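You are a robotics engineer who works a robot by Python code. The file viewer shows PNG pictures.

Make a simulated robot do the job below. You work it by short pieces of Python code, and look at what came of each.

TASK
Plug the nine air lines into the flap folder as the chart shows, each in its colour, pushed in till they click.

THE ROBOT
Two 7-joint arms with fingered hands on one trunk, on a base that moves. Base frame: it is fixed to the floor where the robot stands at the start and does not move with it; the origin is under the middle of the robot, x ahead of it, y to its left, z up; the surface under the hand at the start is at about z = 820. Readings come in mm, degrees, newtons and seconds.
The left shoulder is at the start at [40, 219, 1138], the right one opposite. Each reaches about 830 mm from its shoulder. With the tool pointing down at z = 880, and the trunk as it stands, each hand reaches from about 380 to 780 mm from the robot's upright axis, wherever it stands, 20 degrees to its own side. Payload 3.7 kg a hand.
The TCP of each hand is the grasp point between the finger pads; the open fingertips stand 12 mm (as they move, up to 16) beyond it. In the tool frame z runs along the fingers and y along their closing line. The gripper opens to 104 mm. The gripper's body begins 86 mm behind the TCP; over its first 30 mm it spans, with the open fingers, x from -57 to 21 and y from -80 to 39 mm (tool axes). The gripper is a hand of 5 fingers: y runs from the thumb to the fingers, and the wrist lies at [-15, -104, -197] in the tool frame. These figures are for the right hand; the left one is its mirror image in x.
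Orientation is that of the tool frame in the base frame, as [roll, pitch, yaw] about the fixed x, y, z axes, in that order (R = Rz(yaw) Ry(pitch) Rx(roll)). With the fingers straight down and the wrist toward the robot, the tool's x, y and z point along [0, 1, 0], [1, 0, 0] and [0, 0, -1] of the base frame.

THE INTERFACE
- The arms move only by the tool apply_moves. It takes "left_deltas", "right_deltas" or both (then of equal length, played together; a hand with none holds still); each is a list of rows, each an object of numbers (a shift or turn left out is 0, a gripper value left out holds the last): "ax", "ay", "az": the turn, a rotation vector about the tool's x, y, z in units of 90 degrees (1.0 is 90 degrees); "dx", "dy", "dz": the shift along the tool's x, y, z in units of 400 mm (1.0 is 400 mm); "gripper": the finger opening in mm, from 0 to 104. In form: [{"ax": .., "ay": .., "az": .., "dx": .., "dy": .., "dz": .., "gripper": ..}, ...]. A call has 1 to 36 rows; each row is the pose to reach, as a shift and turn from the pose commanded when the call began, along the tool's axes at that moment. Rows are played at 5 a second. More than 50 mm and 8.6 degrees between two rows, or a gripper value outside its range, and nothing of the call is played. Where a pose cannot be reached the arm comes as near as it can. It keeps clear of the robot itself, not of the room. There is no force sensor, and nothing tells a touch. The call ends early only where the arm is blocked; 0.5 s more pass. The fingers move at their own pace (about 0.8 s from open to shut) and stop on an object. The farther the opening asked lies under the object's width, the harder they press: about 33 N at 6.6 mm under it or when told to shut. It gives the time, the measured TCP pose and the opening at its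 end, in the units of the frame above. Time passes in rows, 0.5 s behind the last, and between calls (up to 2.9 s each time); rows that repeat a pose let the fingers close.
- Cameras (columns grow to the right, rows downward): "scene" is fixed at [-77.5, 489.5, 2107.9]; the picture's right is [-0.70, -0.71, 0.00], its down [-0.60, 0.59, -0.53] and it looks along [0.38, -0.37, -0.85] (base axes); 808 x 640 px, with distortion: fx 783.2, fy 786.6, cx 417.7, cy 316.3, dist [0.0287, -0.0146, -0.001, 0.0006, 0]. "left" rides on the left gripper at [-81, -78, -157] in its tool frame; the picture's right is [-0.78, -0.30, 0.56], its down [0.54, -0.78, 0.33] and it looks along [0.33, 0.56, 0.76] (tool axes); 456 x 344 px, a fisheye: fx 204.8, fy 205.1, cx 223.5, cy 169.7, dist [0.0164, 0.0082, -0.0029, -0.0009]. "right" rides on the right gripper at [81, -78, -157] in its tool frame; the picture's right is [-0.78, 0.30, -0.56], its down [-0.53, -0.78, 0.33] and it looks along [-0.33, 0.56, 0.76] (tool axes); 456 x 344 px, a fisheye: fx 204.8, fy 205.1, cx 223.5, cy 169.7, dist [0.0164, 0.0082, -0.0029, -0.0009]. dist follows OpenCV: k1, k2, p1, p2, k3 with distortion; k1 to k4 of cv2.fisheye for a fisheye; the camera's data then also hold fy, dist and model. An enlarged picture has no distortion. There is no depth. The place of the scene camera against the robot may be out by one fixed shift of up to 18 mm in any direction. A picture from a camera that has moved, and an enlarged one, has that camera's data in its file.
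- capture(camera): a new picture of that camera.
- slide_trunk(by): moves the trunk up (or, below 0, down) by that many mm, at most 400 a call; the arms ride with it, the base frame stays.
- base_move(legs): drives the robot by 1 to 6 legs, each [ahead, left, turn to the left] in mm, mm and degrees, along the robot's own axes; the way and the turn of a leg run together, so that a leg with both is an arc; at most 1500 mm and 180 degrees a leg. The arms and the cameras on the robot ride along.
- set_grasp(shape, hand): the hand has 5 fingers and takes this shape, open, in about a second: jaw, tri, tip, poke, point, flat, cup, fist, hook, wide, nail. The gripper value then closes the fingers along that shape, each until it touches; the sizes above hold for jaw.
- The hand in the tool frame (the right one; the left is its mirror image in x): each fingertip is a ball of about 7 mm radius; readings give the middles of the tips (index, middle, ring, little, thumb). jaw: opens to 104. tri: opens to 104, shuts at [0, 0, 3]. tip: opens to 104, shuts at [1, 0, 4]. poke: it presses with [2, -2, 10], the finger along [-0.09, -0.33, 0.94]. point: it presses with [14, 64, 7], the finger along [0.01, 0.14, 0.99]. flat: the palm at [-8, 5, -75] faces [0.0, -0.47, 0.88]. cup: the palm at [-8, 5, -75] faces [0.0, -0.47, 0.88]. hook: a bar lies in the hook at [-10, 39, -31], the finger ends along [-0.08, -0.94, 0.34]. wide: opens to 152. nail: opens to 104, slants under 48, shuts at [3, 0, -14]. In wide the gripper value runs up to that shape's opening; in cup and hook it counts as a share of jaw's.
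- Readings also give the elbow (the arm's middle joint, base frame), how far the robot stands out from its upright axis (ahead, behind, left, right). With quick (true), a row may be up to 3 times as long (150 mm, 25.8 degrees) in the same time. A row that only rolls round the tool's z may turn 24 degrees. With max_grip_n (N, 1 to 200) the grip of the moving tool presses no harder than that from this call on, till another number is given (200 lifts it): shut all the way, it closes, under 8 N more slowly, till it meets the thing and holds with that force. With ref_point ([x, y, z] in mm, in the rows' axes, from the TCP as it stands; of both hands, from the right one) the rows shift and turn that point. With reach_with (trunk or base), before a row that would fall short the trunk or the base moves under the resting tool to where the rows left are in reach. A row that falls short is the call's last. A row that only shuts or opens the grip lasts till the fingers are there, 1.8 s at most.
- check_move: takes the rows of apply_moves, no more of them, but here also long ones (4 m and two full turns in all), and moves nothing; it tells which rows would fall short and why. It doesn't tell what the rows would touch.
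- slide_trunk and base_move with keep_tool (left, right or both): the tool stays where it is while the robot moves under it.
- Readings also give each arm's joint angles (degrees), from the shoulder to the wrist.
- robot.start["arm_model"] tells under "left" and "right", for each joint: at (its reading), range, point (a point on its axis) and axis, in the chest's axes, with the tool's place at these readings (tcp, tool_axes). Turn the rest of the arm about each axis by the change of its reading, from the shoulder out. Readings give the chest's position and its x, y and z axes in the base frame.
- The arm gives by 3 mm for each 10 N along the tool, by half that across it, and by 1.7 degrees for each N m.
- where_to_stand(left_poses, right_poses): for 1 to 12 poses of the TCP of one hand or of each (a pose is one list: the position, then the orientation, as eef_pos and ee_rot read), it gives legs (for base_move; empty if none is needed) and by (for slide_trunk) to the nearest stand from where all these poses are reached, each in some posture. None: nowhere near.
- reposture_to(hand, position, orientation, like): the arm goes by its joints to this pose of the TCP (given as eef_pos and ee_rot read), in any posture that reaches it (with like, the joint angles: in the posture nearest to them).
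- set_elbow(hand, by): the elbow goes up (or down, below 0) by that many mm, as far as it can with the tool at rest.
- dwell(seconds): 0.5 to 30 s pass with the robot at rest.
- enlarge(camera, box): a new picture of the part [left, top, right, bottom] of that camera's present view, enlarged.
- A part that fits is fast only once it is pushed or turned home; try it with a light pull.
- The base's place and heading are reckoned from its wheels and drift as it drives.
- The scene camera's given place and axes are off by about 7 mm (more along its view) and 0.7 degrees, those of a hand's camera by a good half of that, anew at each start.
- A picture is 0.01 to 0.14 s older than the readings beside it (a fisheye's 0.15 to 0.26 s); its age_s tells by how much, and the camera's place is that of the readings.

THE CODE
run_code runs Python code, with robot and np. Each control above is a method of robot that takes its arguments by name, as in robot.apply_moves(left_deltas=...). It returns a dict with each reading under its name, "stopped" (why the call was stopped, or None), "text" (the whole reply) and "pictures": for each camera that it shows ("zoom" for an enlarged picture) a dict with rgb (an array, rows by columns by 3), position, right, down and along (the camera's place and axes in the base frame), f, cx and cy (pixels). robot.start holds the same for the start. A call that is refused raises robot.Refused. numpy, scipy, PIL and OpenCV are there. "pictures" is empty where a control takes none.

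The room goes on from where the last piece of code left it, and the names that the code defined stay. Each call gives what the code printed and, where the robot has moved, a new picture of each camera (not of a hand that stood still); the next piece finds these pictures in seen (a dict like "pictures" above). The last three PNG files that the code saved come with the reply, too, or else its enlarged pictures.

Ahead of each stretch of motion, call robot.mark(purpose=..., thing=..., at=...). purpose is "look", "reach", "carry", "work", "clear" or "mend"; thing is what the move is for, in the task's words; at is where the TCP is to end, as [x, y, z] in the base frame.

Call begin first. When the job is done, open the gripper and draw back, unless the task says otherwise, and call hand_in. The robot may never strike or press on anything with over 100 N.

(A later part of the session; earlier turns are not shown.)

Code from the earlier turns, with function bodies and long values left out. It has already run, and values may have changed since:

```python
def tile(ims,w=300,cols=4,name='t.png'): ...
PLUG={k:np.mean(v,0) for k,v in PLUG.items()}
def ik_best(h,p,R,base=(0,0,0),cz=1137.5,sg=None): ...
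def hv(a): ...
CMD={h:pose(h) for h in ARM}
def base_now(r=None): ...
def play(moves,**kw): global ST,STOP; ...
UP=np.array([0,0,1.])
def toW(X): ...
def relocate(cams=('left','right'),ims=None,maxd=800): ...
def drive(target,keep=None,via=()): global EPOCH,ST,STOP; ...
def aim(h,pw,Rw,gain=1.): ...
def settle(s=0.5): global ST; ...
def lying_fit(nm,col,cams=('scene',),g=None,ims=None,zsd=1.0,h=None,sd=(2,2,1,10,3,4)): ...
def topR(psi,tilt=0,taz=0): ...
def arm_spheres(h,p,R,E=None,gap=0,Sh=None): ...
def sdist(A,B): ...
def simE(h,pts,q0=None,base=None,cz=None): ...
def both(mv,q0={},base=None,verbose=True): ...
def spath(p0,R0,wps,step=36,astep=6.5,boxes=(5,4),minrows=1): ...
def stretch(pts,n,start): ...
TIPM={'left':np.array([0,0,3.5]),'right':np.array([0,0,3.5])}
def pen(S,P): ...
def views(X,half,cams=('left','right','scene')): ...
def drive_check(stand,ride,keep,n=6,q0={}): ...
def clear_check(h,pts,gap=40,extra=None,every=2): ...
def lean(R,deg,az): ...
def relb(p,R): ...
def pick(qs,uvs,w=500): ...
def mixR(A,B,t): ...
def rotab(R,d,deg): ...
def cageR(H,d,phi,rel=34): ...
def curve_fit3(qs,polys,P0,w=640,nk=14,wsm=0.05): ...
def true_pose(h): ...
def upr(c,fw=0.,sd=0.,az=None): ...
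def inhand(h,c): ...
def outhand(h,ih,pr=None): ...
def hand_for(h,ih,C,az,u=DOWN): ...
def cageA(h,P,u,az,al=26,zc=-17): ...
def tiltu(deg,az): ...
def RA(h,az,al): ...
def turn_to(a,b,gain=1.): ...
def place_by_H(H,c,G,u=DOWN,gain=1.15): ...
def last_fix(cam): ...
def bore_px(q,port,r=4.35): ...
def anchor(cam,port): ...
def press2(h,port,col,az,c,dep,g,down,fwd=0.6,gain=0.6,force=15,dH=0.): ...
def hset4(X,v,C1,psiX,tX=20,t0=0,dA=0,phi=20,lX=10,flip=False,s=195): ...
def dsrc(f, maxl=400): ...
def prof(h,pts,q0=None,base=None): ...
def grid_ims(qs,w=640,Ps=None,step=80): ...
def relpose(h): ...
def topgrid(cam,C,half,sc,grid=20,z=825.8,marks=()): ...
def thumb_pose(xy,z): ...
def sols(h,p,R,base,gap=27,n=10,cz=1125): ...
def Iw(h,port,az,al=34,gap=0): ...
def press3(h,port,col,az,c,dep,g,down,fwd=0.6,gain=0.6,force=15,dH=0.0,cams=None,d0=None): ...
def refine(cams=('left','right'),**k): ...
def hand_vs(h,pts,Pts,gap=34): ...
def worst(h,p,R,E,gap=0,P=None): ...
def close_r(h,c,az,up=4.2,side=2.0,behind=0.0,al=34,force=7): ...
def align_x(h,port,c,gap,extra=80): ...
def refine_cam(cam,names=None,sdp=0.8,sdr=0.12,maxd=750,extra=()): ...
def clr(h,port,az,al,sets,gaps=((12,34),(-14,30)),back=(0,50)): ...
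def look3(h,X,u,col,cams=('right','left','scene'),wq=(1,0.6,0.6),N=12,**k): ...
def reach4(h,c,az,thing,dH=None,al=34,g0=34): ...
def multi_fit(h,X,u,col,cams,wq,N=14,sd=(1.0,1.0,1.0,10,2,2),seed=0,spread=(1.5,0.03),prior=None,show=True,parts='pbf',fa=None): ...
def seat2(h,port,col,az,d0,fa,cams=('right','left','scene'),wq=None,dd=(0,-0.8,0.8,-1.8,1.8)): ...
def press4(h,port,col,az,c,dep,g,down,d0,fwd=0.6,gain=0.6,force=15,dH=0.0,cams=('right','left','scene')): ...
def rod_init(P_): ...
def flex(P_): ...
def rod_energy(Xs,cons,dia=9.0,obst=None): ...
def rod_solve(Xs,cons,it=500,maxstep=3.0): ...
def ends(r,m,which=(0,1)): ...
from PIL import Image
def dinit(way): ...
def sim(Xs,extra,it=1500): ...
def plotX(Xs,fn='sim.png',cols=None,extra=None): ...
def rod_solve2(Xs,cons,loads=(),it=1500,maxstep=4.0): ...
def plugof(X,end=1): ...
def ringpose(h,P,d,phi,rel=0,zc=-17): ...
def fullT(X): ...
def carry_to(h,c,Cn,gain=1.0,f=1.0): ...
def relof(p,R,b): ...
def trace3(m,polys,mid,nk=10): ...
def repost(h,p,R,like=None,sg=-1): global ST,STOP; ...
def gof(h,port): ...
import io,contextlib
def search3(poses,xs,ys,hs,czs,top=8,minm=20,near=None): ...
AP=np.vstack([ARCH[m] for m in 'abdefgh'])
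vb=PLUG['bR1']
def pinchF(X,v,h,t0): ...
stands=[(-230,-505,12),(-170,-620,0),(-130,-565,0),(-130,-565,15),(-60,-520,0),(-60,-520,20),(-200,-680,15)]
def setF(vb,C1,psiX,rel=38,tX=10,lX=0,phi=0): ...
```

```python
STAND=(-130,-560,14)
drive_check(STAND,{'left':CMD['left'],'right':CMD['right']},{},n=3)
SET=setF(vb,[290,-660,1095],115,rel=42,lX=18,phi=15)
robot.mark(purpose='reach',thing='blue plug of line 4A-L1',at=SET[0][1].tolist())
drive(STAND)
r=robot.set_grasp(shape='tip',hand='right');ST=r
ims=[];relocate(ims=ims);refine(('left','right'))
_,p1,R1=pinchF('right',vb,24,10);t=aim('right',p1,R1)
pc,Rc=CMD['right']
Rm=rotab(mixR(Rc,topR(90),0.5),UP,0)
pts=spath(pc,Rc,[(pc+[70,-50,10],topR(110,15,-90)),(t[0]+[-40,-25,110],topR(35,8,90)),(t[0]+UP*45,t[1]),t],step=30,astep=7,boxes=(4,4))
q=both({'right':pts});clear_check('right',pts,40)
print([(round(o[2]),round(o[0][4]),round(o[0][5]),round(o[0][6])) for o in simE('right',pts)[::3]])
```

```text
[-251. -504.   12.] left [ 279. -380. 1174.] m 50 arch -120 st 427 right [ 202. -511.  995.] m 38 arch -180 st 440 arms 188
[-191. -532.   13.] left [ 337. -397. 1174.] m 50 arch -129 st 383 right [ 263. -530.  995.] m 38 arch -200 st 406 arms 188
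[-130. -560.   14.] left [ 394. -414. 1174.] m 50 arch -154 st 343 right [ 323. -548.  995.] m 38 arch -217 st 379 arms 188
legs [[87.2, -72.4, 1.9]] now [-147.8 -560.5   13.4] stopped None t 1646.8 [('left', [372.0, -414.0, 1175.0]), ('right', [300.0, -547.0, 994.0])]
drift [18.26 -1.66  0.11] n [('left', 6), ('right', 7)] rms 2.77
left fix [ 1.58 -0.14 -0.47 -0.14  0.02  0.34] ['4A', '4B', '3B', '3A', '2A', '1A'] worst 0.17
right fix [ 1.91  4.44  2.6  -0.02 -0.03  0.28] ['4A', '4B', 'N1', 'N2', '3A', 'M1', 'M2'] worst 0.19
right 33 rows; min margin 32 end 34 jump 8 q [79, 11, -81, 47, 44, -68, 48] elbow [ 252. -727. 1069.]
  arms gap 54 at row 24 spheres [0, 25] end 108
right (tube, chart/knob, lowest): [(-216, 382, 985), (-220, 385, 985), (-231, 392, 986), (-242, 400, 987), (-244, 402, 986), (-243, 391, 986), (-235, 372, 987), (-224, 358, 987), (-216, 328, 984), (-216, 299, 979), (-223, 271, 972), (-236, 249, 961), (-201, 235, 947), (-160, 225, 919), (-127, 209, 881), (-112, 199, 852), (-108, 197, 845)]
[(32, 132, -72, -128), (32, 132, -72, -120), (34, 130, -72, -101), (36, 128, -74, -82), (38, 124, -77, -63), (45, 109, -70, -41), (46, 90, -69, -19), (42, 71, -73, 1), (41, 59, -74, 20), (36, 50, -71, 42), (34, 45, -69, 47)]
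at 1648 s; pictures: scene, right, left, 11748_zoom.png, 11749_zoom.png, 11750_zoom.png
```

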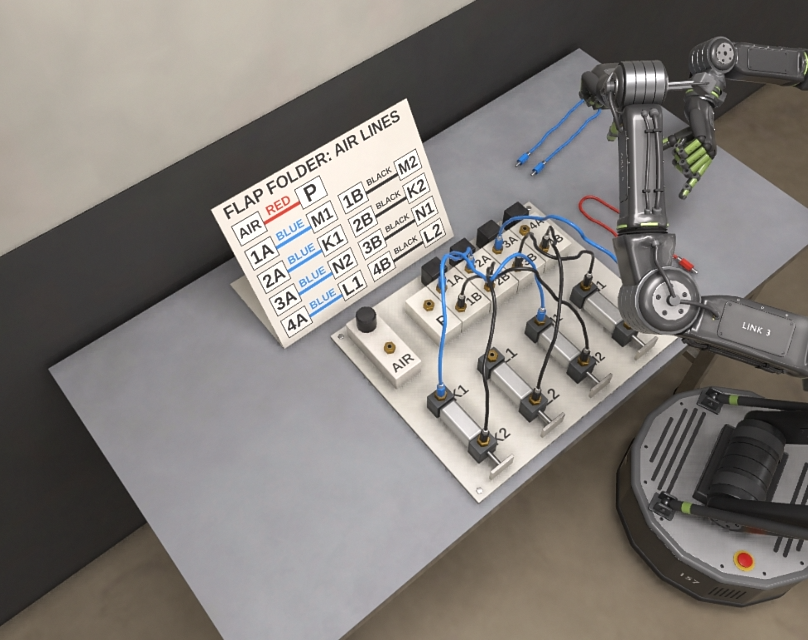

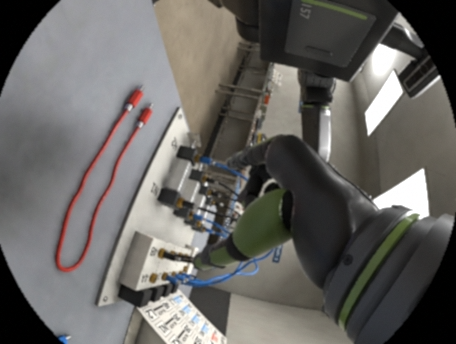

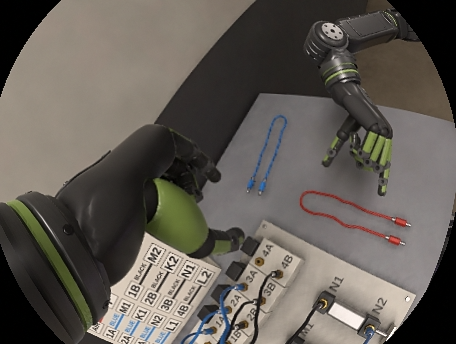

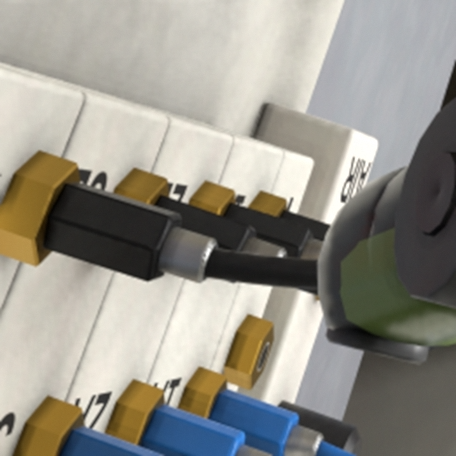

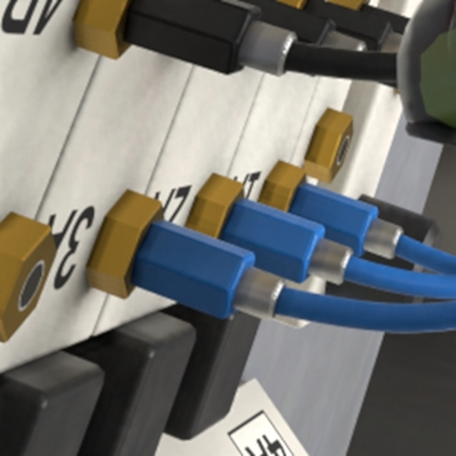

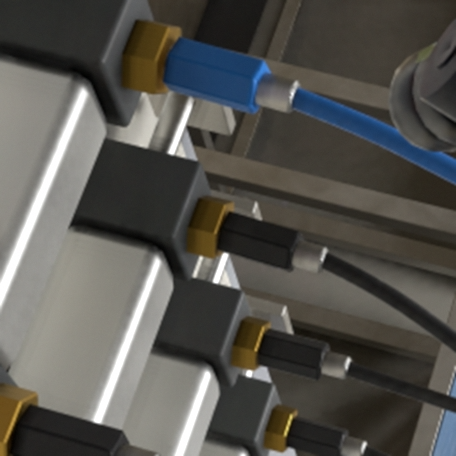

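```python
robot.mark(purpose='reach',thing='blue plug of line 4A-L1',at=t[0].tolist())
play({'right':(pts,list(np.linspace(90,27,len(pts)-6))+[27]*6)});settle(0.5)
refine(('right','left'))
ims=[];cR=lying_fit('bR1','blue',cams=('right',),g=vb,ims=ims,h='right',sd=(3,3,1,10,3,4))
v=PLUG['bR1'].copy()
pt,Rt=true_pose('right');print('plug in tool',Rt.T@(cR[0]-pt),ST['right_fingertips'],vb)
tile(ims,400,2)
```

```text
t 1655.2 stopped None
right [ 564.6 -527.5  855.6] err [ 0.7 -0.5  0.1] [-0.3 -0.2  0.1] gap 26.5 tips [0.3, 20.1, 4.4] [0.2, -22.0, 3.4] q [87, 11, -101, 49, 59, -62, 54] elbow [254.5, -730.1, 1101.9] cz 1122.7
right no ports; last fix kept
left fix [ 2.04  0.08 -0.04 -0.08 -0.08  0.35] ['4A', '4B', '3B', '3A', '2B', '2A', '1A'] worst 0.14
bR1 ('right',) [ 580.5 -528.5   95.1] z 829.3 pitch -0.6 roll -1 score 1.08 next [ 0. -0. -0.]
plug in tool [ 2.64270402 -2.40162015 27.2064984 ] [[0.3, 20.1, 4.4], [-8.9, -4.1, -47.4], [-25.3, -6.3, -55.3], [-35.8, -8.1, -61.3], [0.2, -22.0, 3.4]] [ 582.99611491 -527.43451146   96.06564953]
at 1656 s; pictures: scene, right, t.png
```

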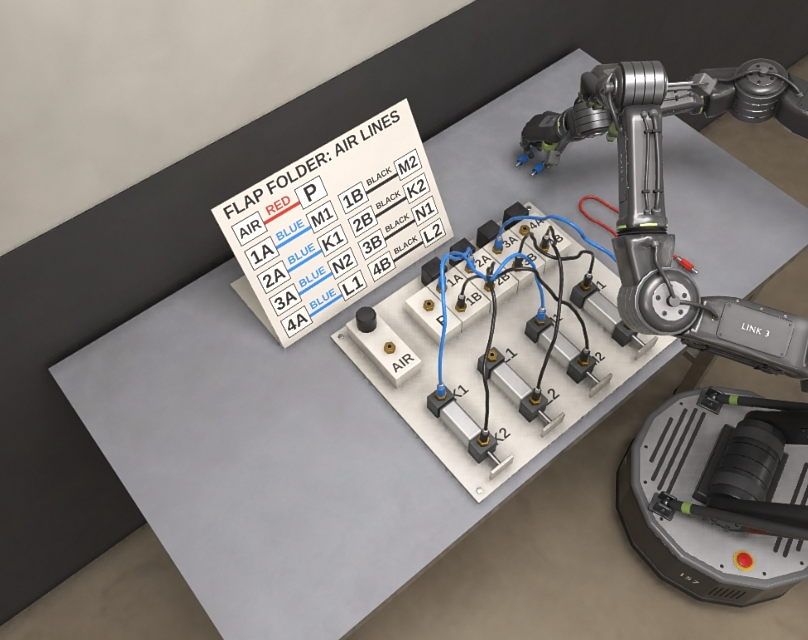

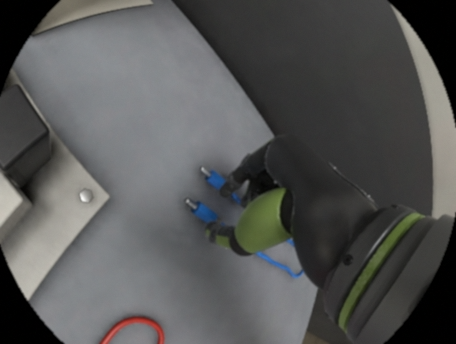

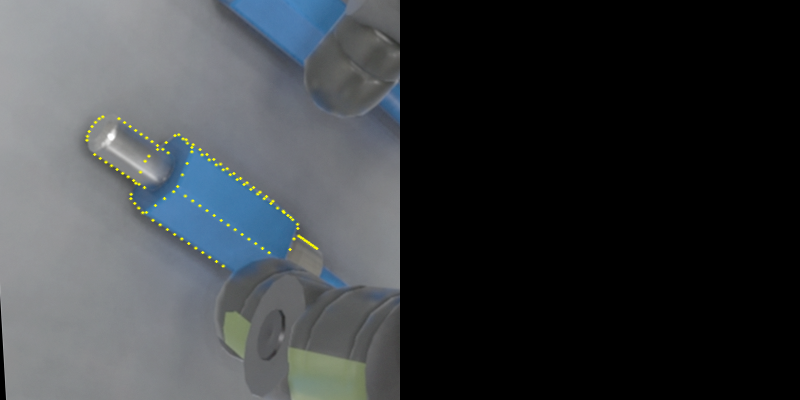

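```python
_,p1,R1=pinchF('right',v,-1.6,10)
t=aim('right',p1,R1)
pts=spath(*CMD['right'],[(t[0]+UP*12,t[1]),t],step=8,boxes=(2,2))
robot.mark(purpose='reach',thing='blue plug of line 4A-L1',at=t[0].tolist())
play({'right':(pts+[t,t],[27]*len(pts)+[20,0])},max_grip_n=12);settle(0.5)
ims=[];cR=lying_fit('bR1','blue',cams=('right',),g=v,ims=ims,h='right')
pt,Rt=true_pose('right');print('plug in tool',Rt.T@(cR[0]-pt),ST['right_fingertips'],ST['right_finger_gap'])
tile(ims,400,2)
t=aim('right',*SET[1][1:]);pc,Rc=CMD['right']
w0=(pc+[0,-4,35],Rc);w1=(pc+[-50,-70,150],rotab(mixR(Rc,t[1],0.25),UP,0));w2=(pc*0.35+t[0]*0.65+[0,-35,70],mixR(Rc,t[1],0.65))
pts=spath(pc,Rc,[w0,w1,w2,t],step=22,astep=5,boxes=(5,4))
both({'right':pts})
```

```text
t 1658.6 stopped None
right [ 562.3 -529.7  832.8] err [ 0.6 -0.9  2.4] [ 0.   0.2 -0.2] gap 18.9 tips [1.3, 12.1, 2.0] [0.0, -11.0, 2.0] q [85, 11, -101, 48, 58, -61, 55] elbow [253.0, -725.6, 1091.5] cz 1122.7
bR1 ('right',) [ 580.  -530.2   96.5] z 829.6 pitch 0.5 roll 1 score 1.02 next [-0.  0.  0.]
plug in tool [1.32470653 0.77247937 4.67391294] [[1.3, 12.1, 2.0], [-7.6, -3.2, -58.4], [-25.1, -6.4, -65.2], [-37.3, -5.5, -70.3], [0.0, -11.0, 2.0]] 18.8
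right 32 rows; min margin 16 end 16 jump 7 q [113, 70, -94, 105, 148, -72, -69] elbow [  125. -1016.  1172.]
  arms gap 83 at row 8 spheres [0, 25] end 206
at 1659 s; pictures: scene, right, t.png
```

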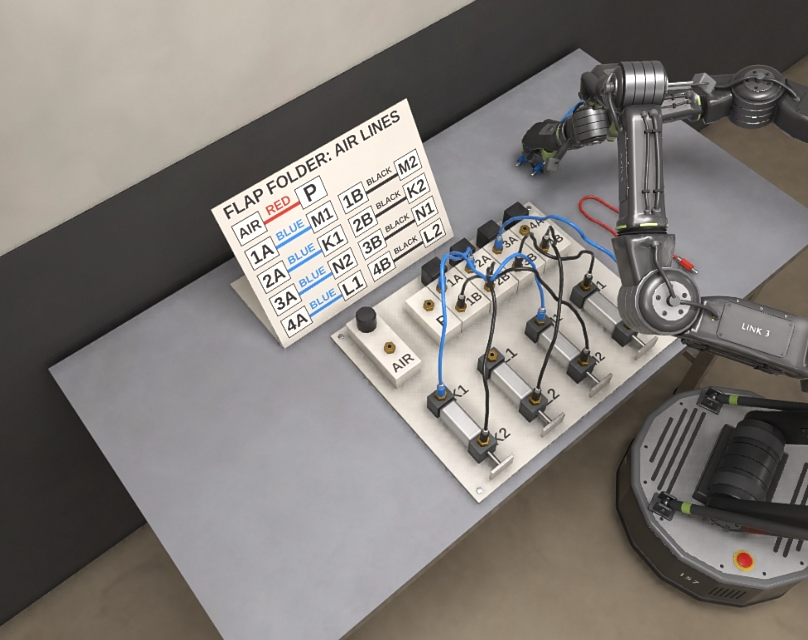

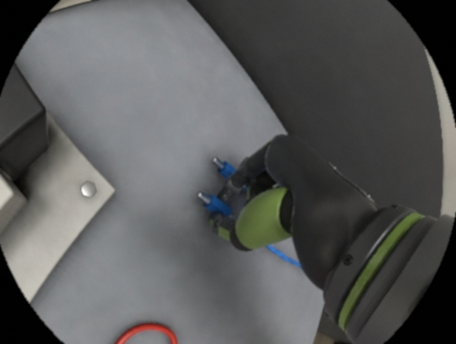

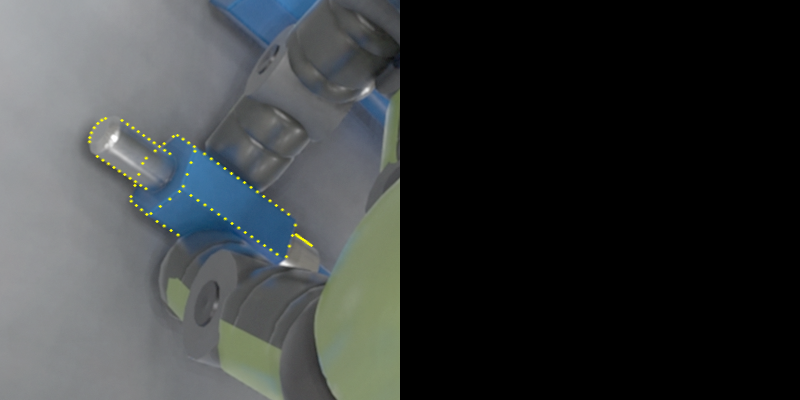

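```python
robot.mark(purpose='carry',thing='blue line 4A-L1, up to the left hand',at=t[0].tolist())
play({'right':(pts,None)});settle(0.6)
print(ST['right_fingertips'],ST['right_finger_gap'])
refine(('left',))
QS=views(np.array([400,-620,970.]),170)
Image.fromarray(grid_ims(QS)).save('t.png')
```

```text
t 1666.6 stopped None
right [ 271.7 -659.  1093.3] err [-0.4 -0.2 -0.9] [ 0.1  0.1 -0. ] gap 16.1 tips [1.1, 12.1, 2.5] [0.6, -12.9, 1.5] q [94, 69, -71, 105, 142, -76, -62] elbow [135.3, -1010.6, 1136.1] cz 1123.3
[[1.1, 12.1, 2.5], [-8.6, -2.2, -59.1], [-24.9, -4.1, -66.9], [-37.3, -5.5, -70.3], [0.3, -11.1, 2.6]] 16.1
left fix [ 2.64  0.44 -0.07 -0.05 -0.08  0.28] ['4A', '4B', '3B', '3A', '2A', '1A'] worst 0.19
at 1670 s; pictures: scene, right, t.png
```

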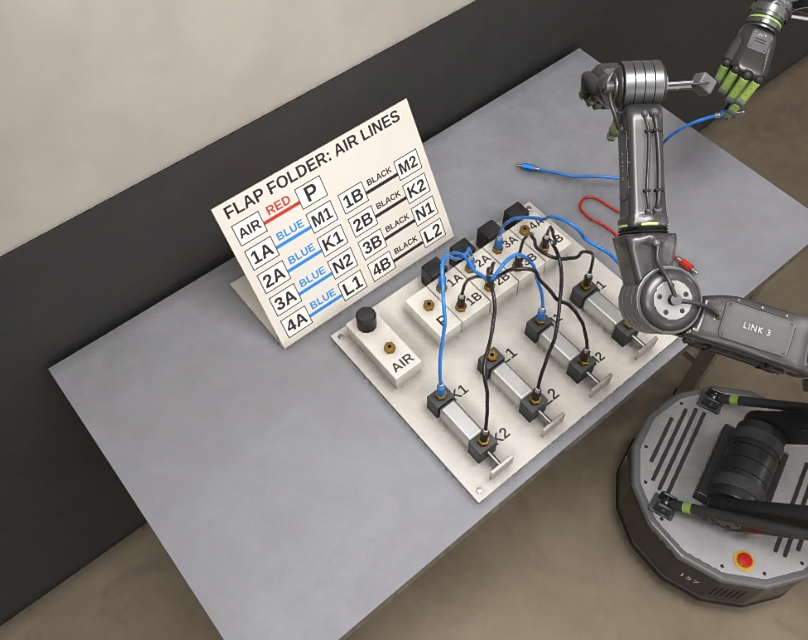

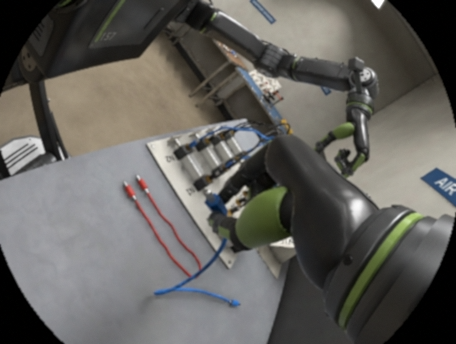

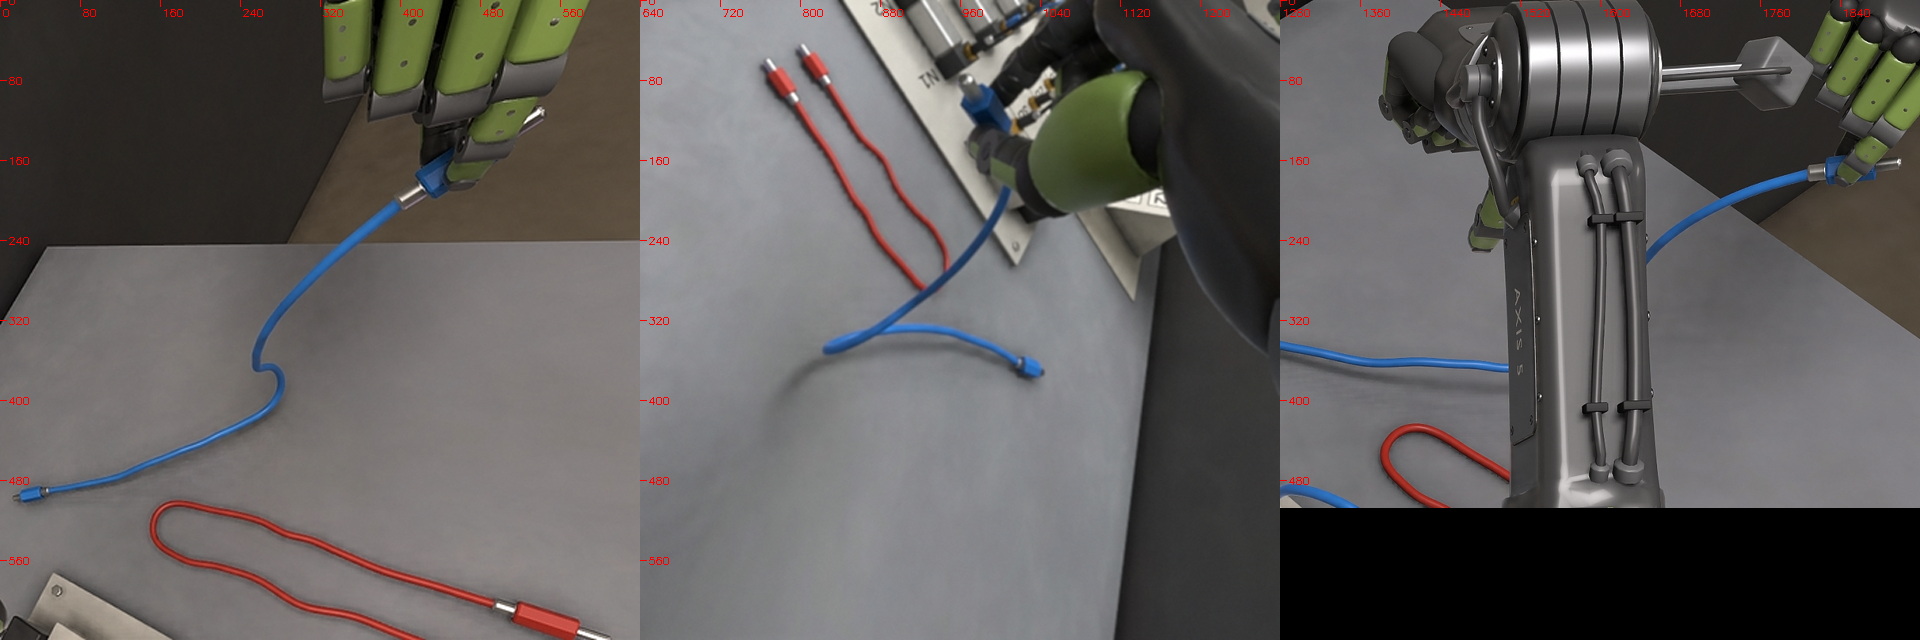

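```python
refine(('right',))
QS=views(np.array([400,-620,970.]),170)
polys=[[(465,160),(400,205),(350,243),(305,283),(272,320),(258,350),(258,367)],
[(985,108),(1007,190),(985,235),(950,275),(905,313),(865,337),(828,350)],
[(1850,170),(1808,174),(1750,187),(1700,210),(1665,238),(1648,260)]]
Xc=pick(QS,[p[0] for p in polys],w=640);Xb=pick(QS,[polys[0][-1],polys[1][-1],None],w=640)
P0=np.array([Xc,Xc*0.7+Xb*0.3+UP*25+[10,10,0],Xc*0.35+Xb*0.65+UP*20+[10,10,0],Xb])
T=curve_fit3(QS,polys,P0,nk=6)
print(len(T),T[::2].round(0).tolist())
Image.fromarray(grid_ims(QS,Ps=[T])).save('t.png')
```

```text
right fix [ 0.08  1.05  1.69  0.07 -0.01  0.  ] ['N1'] worst 0.01
picked [ 288.  -659.4 1089.6] [1.4 2.5 2.3]
picked [ 390.6 -675.2  878. ] [13. 13.]
rms 0.93
28 [[285.0, -662.0, 1091.0], [301.0, -655.0, 1082.0], [317.0, -647.0, 1072.0], [331.0, -641.0, 1059.0], [344.0, -635.0, 1045.0], [355.0, -632.0, 1029.0], [365.0, -630.0, 1012.0], [372.0, -631.0, 993.0], [378.0, -634.0, 974.0], [383.0, -638.0, 955.0], [387.0, -644.0, 937.0], [388.0, -651.0, 918.0], [386.0, -660.0, 900.0], [382.0, -669.0, 883.0]]
at 1673 s; pictures: t.png
```

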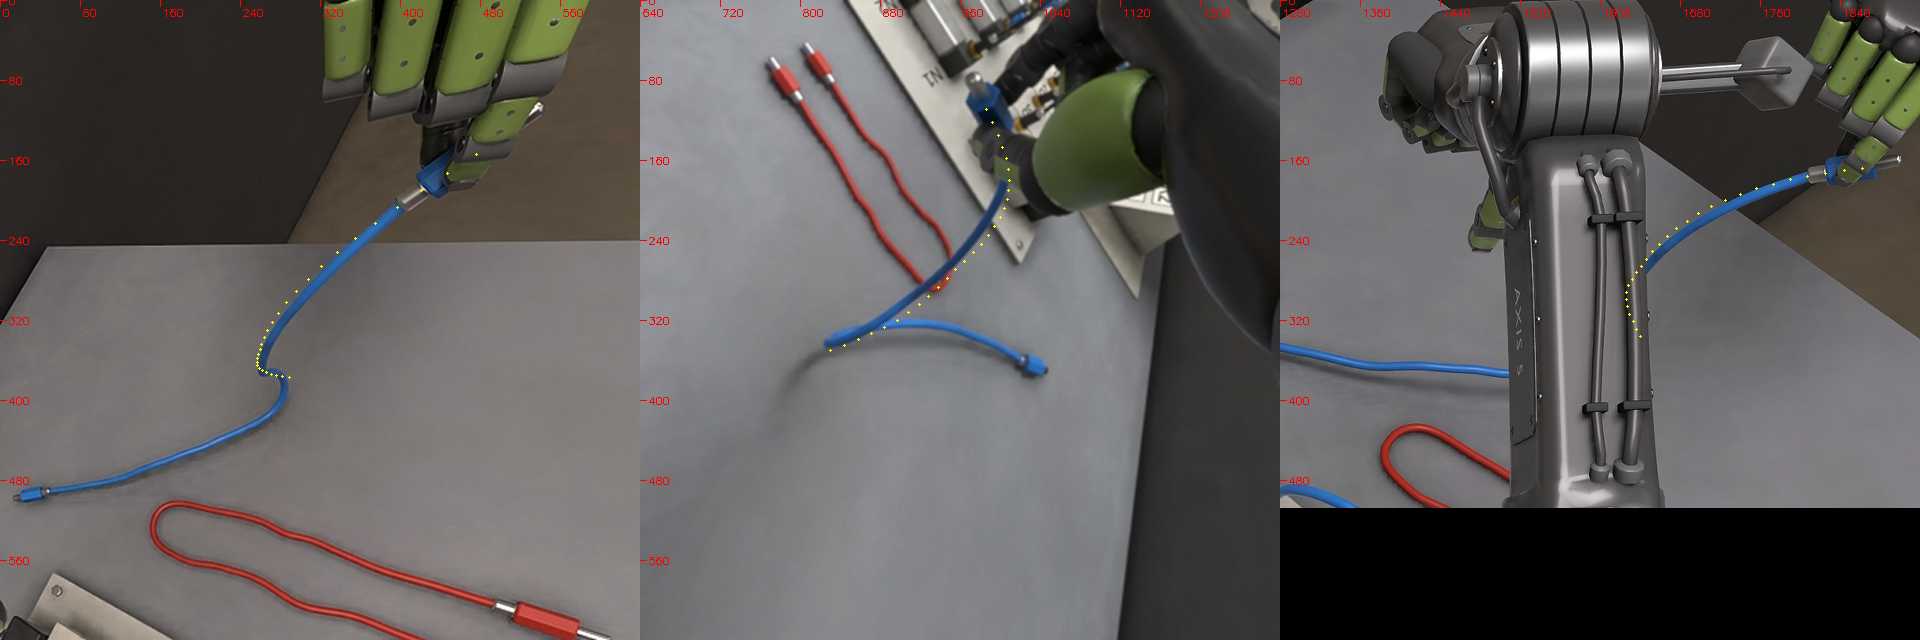

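```python
def sidering(h,P,d,A,rel,zc=-18):
    d=d/np.linalg.norm(d);D=-hv(A);D=D-(D@d)*d;D/=np.linalg.norm(D);r_=np.radians(rel)
    z=np.cos(r_)*D-np.sin(r_)*d;ix=np.cos(r_)*d+np.sin(r_)*D
    x=ix if h=='right' else -ix
    R=np.array([x,np.cross(z,x),z]).T
    return P-z*zc,R
SR=arm_spheres('right',*true_pose('right'),np.array(ST['right_elbow']),15);b=base_now()[0]
s=19;d=T[s-4]-T[s+3];Pr=T[s]+[-3,-2,-2]
for A in (60,80,100,120):
  for rel in (20,32,44):
    p,R=sidering('left',Pr,d,A,rel);t=aim('left',p,R)
    m,Q_,E_=ik_best('left',*t,b,sg=-1)
    if m<0: print(A,rel,'no');continue
    S=arm_spheres('left',p,R,toW(E_),44)
    print(A,rel,R[:,2].round(2),'m',round(m),Q_.round(),'hands',round(sdist(S,SR)[0]),'arch',round(-pen(S,AP).max()),'low',round((S[:,2]-S[:,3]).min()))
```

```text
60 20 [-0.43 -0.88 -0.2 ] m 21 [  80.   -2. -120.   50. -139.  -52.  -62.] hands 153 arch -8 low 881
60 32 [-0.35 -0.85 -0.39] m 25 [ 59.   4. -69.  61. 134. -40. -21.] hands 133 arch -37 low 915
60 44 [-0.25 -0.79 -0.56] m 31 [ 69.   8. -84.  71. 133. -26. -15.] hands 102 arch -39 low 915
80 20 [-0.15 -0.98 -0.11] m 32 [  69.    9. -101.   72. -128.  -24.  -85.] hands 144 arch -41 low 871
80 32 [-0.09 -0.95 -0.3 ] m 35 [  71.   12.  -97.   80. -122.   -9.  -98.] hands 113 arch -30 low 907
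80 44 [-0.03 -0.87 -0.49] m 36 [ 69.  13. -89.  86.  43. -10.  86.] hands 82 arch -23 low 918
100 20 [ 0.18 -0.98 -0.04] m 31 [  74.    8. -112.   86.  -58.  -39. -141.] hands 120 arch -23 low 868
100 32 [ 0.21 -0.95 -0.24] m 22 [  89.    4. -124.   92.  -37.  -42. -150.] hands 89 arch 17 low 902
100 44 [ 0.22 -0.87 -0.44] m 34 [ 66.  11. -90.  95.  -0. -35. 138.] hands 56 arch -10 low 913
120 20 [ 0.5  -0.87 -0.01] m 22 [  79.   -1. -120.   92.  -28.  -67. -150.] hands 93 arch 10 low 874
120 32 [ 0.49 -0.84 -0.21] m 18 [  92.   -5. -126.   96.  -10.  -65. -153.] hands 61 arch 58 low 897
120 44 [ 0.47 -0.78 -0.41] m 25 [ 61.   5. -86.  98.  -5. -61. 147.] hands 28 arch 12 low 908
at 1673 s; pictures: none, as the robot has not moved
```

```python
for A,rel in ((60,44),(70,50),(80,44),(90,44),(100,38),(50,50),(40,50)):
    p,R=sidering('left',Pr,d,A,rel);t=aim('left',p,R)
    pts=spath(*CMD['left'],[(t[0]-t[1][:,2]*60,t[1]),t],step=26,astep=6)
    O=simE('left',pts);o=[]
    for sh in ((0,0,0),(-60,-40,0),(-90,-70,0)):
        o.append(min(round(-pen(arm_spheres('left',toW(pp)+sh,RR_,toW(oo[1])+sh,44),AP).max()) for (pp,RR_),oo in zip(pts,O)))
    hg=min(round(sdist(arm_spheres('left',toW(pp),RR_,toW(oo[1]),44),SR)[0]) for (pp,RR_),oo in zip(pts,O))
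    print(A,rel,'m',round(min(x[2] for x in O)),O[-1][0].round(),'E',O[-1][1].round(),'arch',o,'hands',hg,'jump',round(np.abs(np.diff([x[0] for x in O],axis=0)).max()))
```

```text
60 44 m 24 [ 61.   7. -69.  72. 110. -35.  -2.] E [ 110. -252.  979.] arch [-49, -1, 36] hands 103 jump 5
70 50 m 26 [ 62.  10. -73.  83.  78. -26.  34.] E [ 106. -234.  983.] arch [-37, 14, 53] hands 78 jump 4
80 44 m 24 [ 62.  12. -78.  87.  57. -18.  65.] E [ 101. -224.  981.] arch [-45, 19, 57] hands 83 jump 6
90 44 m 21 [ 60.  12. -78.  92.  23. -25. 102.] E [  97. -225.  972.] arch [-28, 34, 71] hands 71 jump 14
100 38 m 23 [ 63.  12. -86.  95.  -5. -30. 142.] E [ 102. -224.  982.] arch [-23, 38, 75] hands 74 jump 19
50 50 m 27 [ 64.   4. -68.  67. 110. -43. -10.] E [ 121. -265.  993.] arch [-36, 12, 49] hands 98 jump 4
40 50 m 22 [ 67.  -1. -66.  57. 116. -54. -24.] E [ 131. -287. 1007.] arch [-30, 23, 58] hands 106 jump 5
at 1673 s; pictures: none, as the robot has not moved
```

```python
A_,rel_=70,48
p,R=sidering('left',Pr,d,A_,rel_);t=aim('left',p,R)
pts=spath(*CMD['left'],[(t[0]-t[1][:,2]*62,t[1])],step=26,astep=6)
b0=np.array(ST['robot x, y, heading']);rel_pts=[relof(pp,RR_,b0) for pp,RR_ in pts]
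w0=true_pose('right')[0]
robot.mark(purpose='carry',thing='blue line 4A-L1, clear of the arches for the left hand',at=(w0+[-90,-70,0]).tolist())
drive((-220,-630,14))
pts=[relb(pp,RR_) for pp,RR_ in rel_pts]
both({'left':pts});clear_check('left',pts,50)
robot.mark(purpose='reach',thing='blue line 4A-L1, its tube',at=pts[-1][0].tolist())
play({'left':(pts,50)})
sh=true_pose('right')[0]-w0;print(sh,ST['right_finger_gap'])
QS=views(Pr+sh+[0,0,20],110)
Image.fromarray(grid_ims(QS,Ps=[T+sh])).save('t.png')
```

```text
legs [[-103.8, -44.4, 0.5]] now [-240.4 -623.9   14.1] stopped None t 1674.3 [('left', [282.0, -477.0, 1174.0]), ('right', [183.0, -724.0, 1094.0])]
left 18 rows; min margin 34 end 34 jump 4 q [65, 16, -69, 85, 91, -30, 26] elbow [   2. -260.  997.]
  arms gap 117 at row 17 spheres [24, 2] end 117
left (tube, chart/knob, lowest): [(-194, 434, 1138), (-201, 426, 1125), (-175, 413, 1099), (-142, 402, 1064), (-102, 398, 1026), (-68, 394, 987), (-51, 393, 957), (-48, 394, 941), (-48, 394, 937)]
t 1678.3 stopped None
left [ 278.1 -663.9  967.7] err [ 1.5  0.3 -0.1] [ 0.1 -0.   0.2] gap 51.5 tips [0.8, 31.8, 4.0] [0.1, -33.1, 3.3] q [62, 16, -65, 86, 87, -33, 26] elbow [-3.9, -268.1, 985.4] cz 1121.8
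[-88.02981571 -63.67900751  -2.49364264] 14.9
at 1678 s; pictures: scene, right, left, t.png
```

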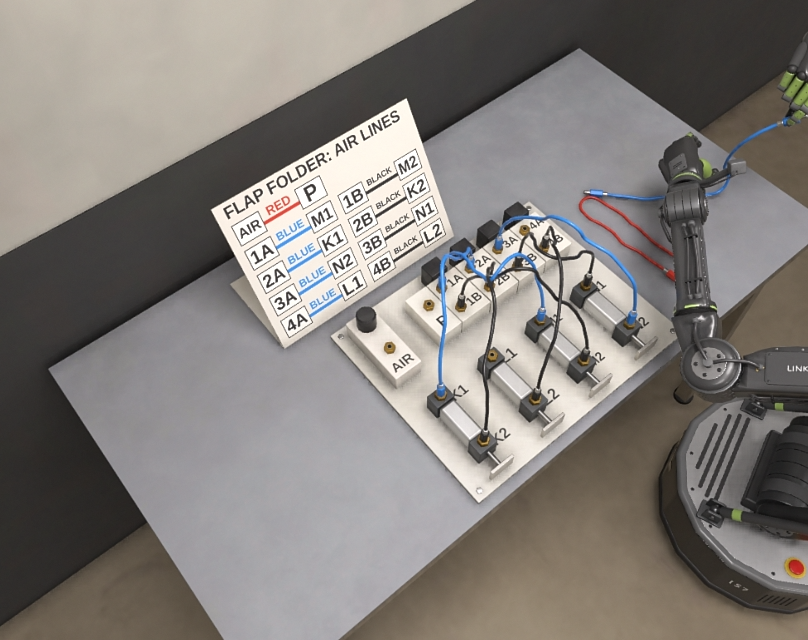

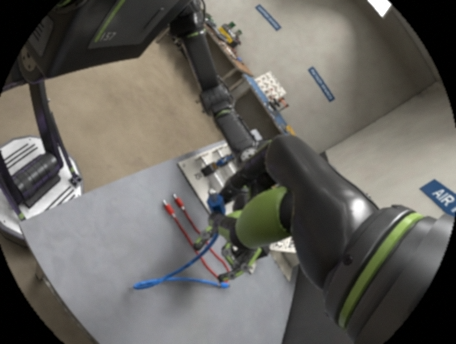

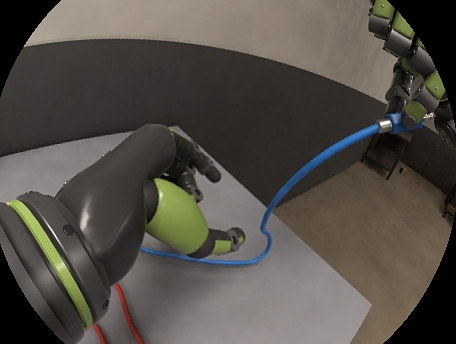

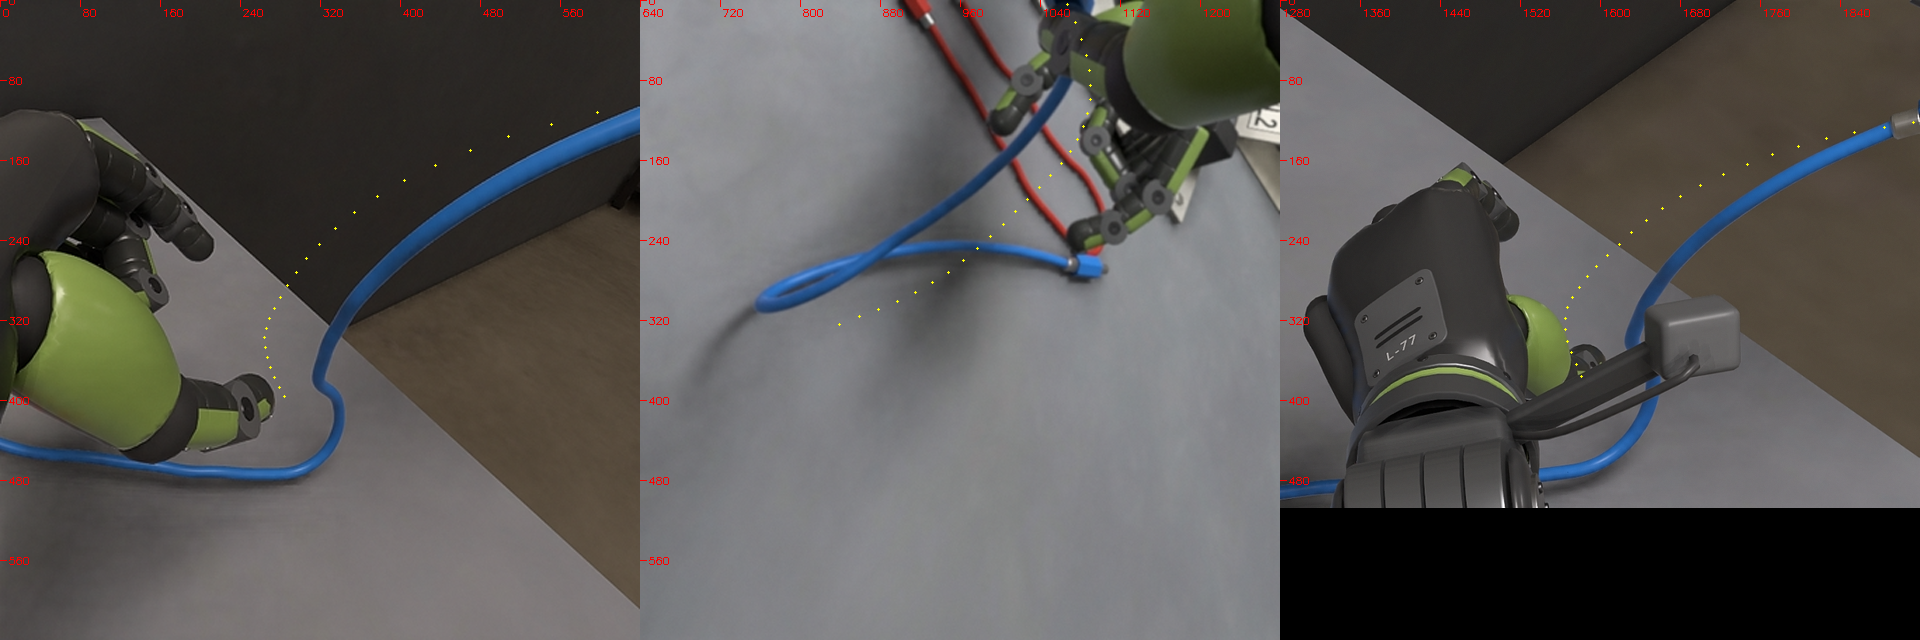

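```python
polys=[[(640,120),(560,153),(480,195),(410,243),(360,295),(330,340),(318,378)],
[(1066,80),(1030,130),(985,175),(930,220),(880,255),(830,287),(790,303),(762,305)],
[(1890,130),(1820,160),(1750,197),(1695,240),(1655,285),(1636,320),(1632,345)]]
T2=curve_fit3(QS,polys,T[2:27]+sh+np.linspace(0,1,25)[:,None]*[-15,-20,0],nk=6)
pr,Rr=true_pose('right');Xp=pr+Rr@TIPM['right'];s0=np.linalg.norm(T2[0]-Xp);print(s0,Xp)
print(T2[::2].round(0).tolist())
QS=views(Pr+sh+[0,0,20],110)
Image.fromarray(grid_ims(QS,Ps=[T2])).save('t.png')
k=int(round((185-s0)/10));d=T2[k-4]-T2[k+3];print(k,d/np.linalg.norm(d))
SR=arm_spheres('right',pr,Rr,toW(np.array(ST['right_elbow'])),15)
for A,rel in ((70,48),(70,38),(55,42)):
    p,R=sidering('left',T2[k],d,A,rel);t=aim('left',p,R)
    pts=spath(*CMD['left'],[(t[0]-t[1][:,2]*45,t[1]),t],step=16,astep=5,boxes=(3,3))
    O=simE('left',pts)
    print(A,rel,R[:,2].round(2),'m',round(min(x[2] for x in O)),'hands',round(sdist(arm_spheres('left',p,R,None,44),SR)[0]),'arch',round(-pen(arm_spheres('left',p,R,toW(O[-1][1]),44),AP).max()),'offset',(t[1].T@(CMD['left'][0]-t[0])).round())
```

```text
rms 1.19
17.71040591876591 [ 202.15740477 -725.70574449 1091.09131345]
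[[213.0, -719.0, 1079.0], [225.0, -713.0, 1064.0], [237.0, -708.0, 1049.0], [247.0, -705.0, 1032.0], [254.0, -703.0, 1013.0], [261.0, -703.0, 994.0], [265.0, -703.0, 975.0], [269.0, -705.0, 955.0], [272.0, -711.0, 936.0], [272.0, -720.0, 919.0], [272.0, -731.0, 902.0], [270.0, -740.0, 884.0], [267.0, -744.0, 865.0], [264.0, -746.0, 845.0]]
17 [-0.05982554  0.39531135  0.91659688]
70 48 [-0.21 -0.87 -0.45] m 23 hands 97 arch 72 offset [-11.  12. -87.]
70 38 [-0.27 -0.92 -0.29] m 17 hands 123 arch 71 offset [-22.  12. -84.]
55 42 [-0.42 -0.81 -0.41] m 22 hands 127 arch 68 offset [-17.   1. -87.]
at 1678 s; pictures: t.png
```

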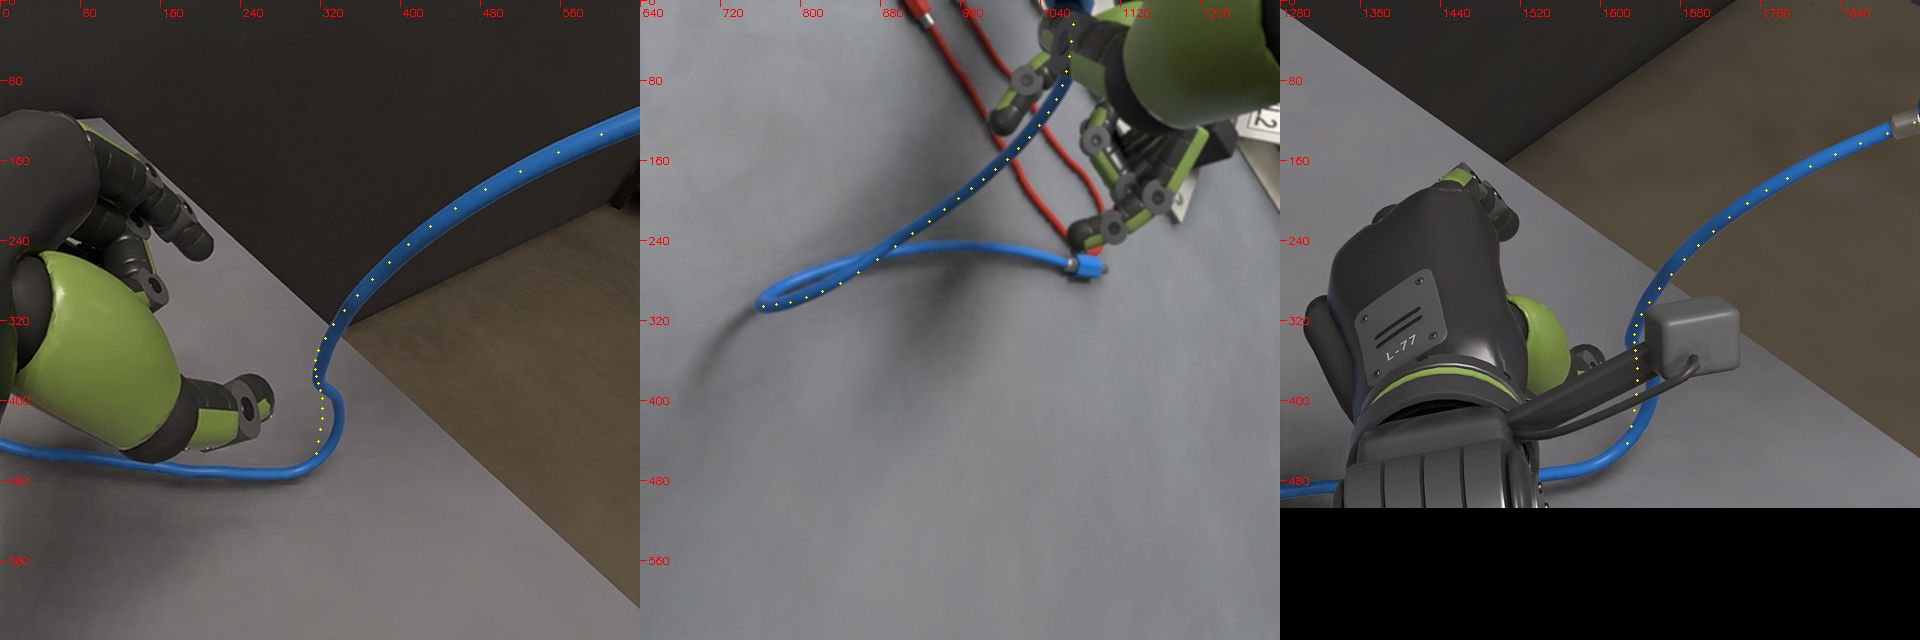

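```python
p,R=sidering('left',T2[k]+[-1,0,0],d,72,44,zc=-20);t=aim('left',p,R)
pts=spath(*CMD['left'],[(t[0]-t[1][:,2]*45,t[1]),t],step=16,astep=5,boxes=(3,3))
robot.mark(purpose='reach',thing='blue line 4A-L1, its tube',at=t[0].tolist())
play({'left':(pts,list(np.linspace(50,40,len(pts))))})
pt,Rt=true_pose('left')
QS2=views(pt+Rt[:,2]*-12,60)
Image.fromarray(grid_ims(QS2,Ps=[T2])).save('t.png')
print(ST['right_finger_gap'])
```

```text
t 1680.8 stopped None
left [ 247.6 -732.6  917.6] err [-1.2  1.1  0.2] [ 0.3 -0.   0.1] gap 41.4 tips [-0.3, 27.0, 4.1] [0.0, -27.9, 3.0] q [52, 8, -66, 81, 94, -27, 21] elbow [-11.2, -316.4, 932.2] cz 1121.5
14.9
at 1681 s; pictures: scene, left, t.png
```

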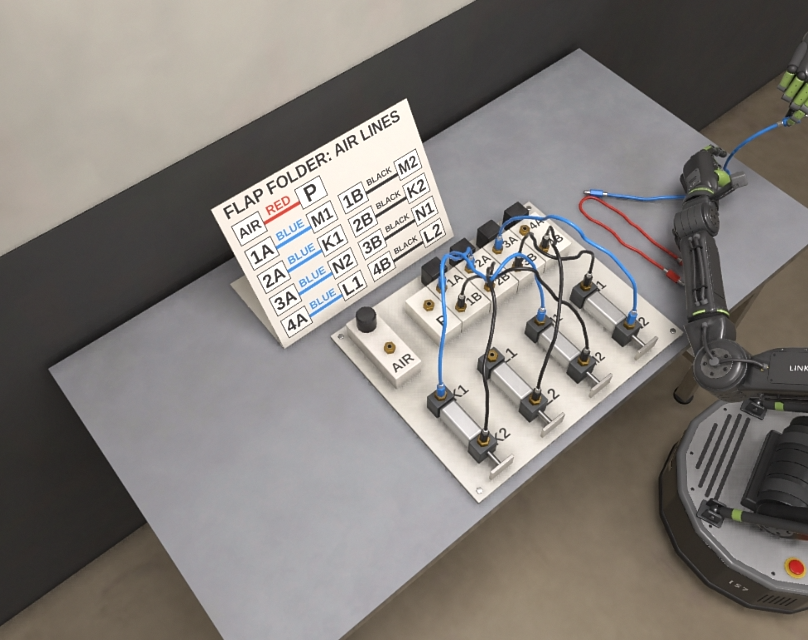

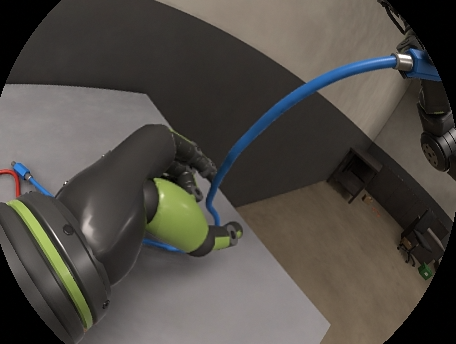

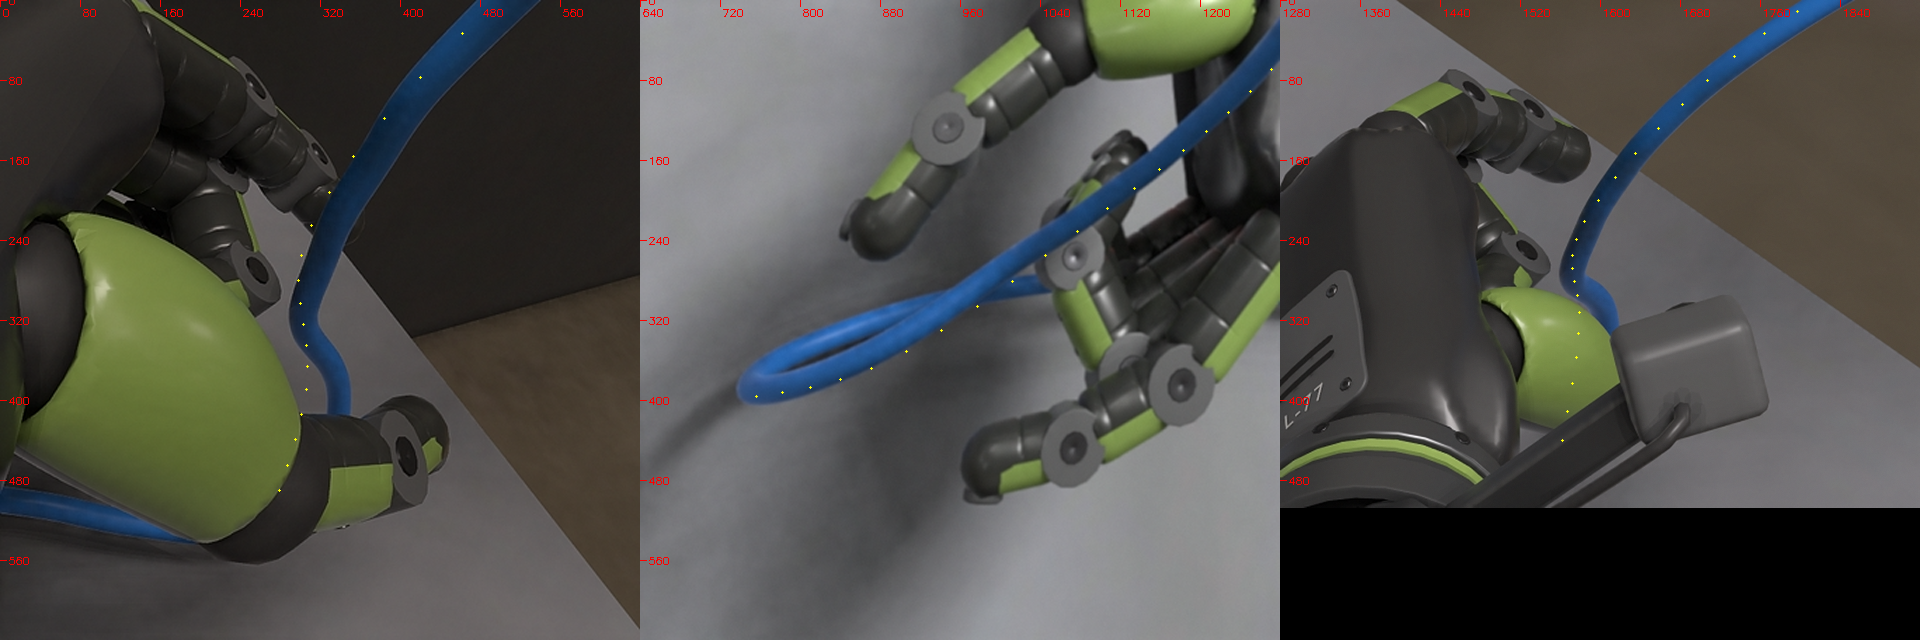

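```python
robot.mark(purpose='reach',thing='blue line 4A-L1, its tube',at=CMD['left'][0].tolist())
r=play({'left':([CMD['left']],0)},max_grip_n=200);print(r['left_finger_gap'])
pl,Rl=CMD['left'];pc,Rc=CMD['right']
RHt=lean(topR(-42),8,140)
tl=aim('left',np.array([315,-600,1235.]),RHt)
mid=aim('left',np.array([325,-665,1065.]),mixR(true_pose('left')[1],RHt,0.6))
ptsL=spath(pl,Rl,[(pl+[10,10,45],mixR(Rl,tl[1],0.12)),mid,tl],step=20,astep=4,boxes=(4,4))
zL=np.array([p[2] for p,R in ptsL]);k=int(np.argmax(zL>1085))
Rr1=rotab(Rc,Rc[:,1],-18);print('folded side up?',(-Rc[:,0]).round(2),(-Rr1[:,0]).round(2))
p1=pc+np.array([-4,-8,-66.])
ptsR1=stretch(spath(pc,Rc,[(p1,Rr1)],step=10,astep=4,boxes=(3,3)),k,CMD['right'])
p2=p1-Rr1[:,2]*55+np.array([10,-70,10.])
ptsR2=spath(p1,Rr1,[(p1-Rr1[:,2]*28+[0,-8,0],Rr1),(p2,Rr1)],step=18,boxes=(2,3))
ptsR=ptsR1+[ptsR1[-1]]+ptsR2;gR=[None]*(k-1)+[24,45]+[50]*len(ptsR2)
print(k,len(ptsL),len(ptsR))
q=both({'left':ptsL,'right':ptsR});clear_check('left',ptsL,0)
print([round(np.linalg.norm(a[0]-b_[0])) for a,b_ in zip(ptsL,ptsR)])
```

```text
t 1684.1 stopped None
left [ 248.  -732.6  917.5] err [-0.8  1.1  0.1] [ 0.3 -0.   0.1] gap 0.0 tips [-2.0, 3.9, 4.6] [-0.1, -6.8, 4.0] q [52, 8, -66, 81, 94, -27, 21] elbow [-11.2, -316.4, 932.2] cz 1121.5
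0.0
folded side up? [0.91 0.37 0.16] [0.86 0.25 0.44]
14 26 25
left 26 rows; min margin 19 end 26 jump 16 q [117, 3, -76, 55, 103, -73, 3] elbow [  17. -333. 1273.]
right 25 rows; min margin 7 end 7 jump 10 q [39, 102, -27, 112, 157, -69, -97] elbow [  -91. -1131.  1176.]
  arms gap 73 at row 5 spheres [24, 2] end 236
left (tube, chart/knob, lowest): [(-73, 396, 897), (-67, 403, 920), (-70, 413, 958), (-85, 420, 985), (-102, 426, 1007), (-124, 428, 1029), (-152, 436, 1057), (-179, 448, 1093), (-201, 461, 1129), (-224, 479, 1166), (-244, 498, 1198), (-255, 510, 1210), (-258, 513, 1213)]
[187, 182, 172, 158, 141, 126, 117, 113, 115, 120, 129, 137, 146, 153, 163, 174, 187, 202, 218, 234, 252, 270, 285, 295, 299]
at 1685 s; pictures: scene, left
```

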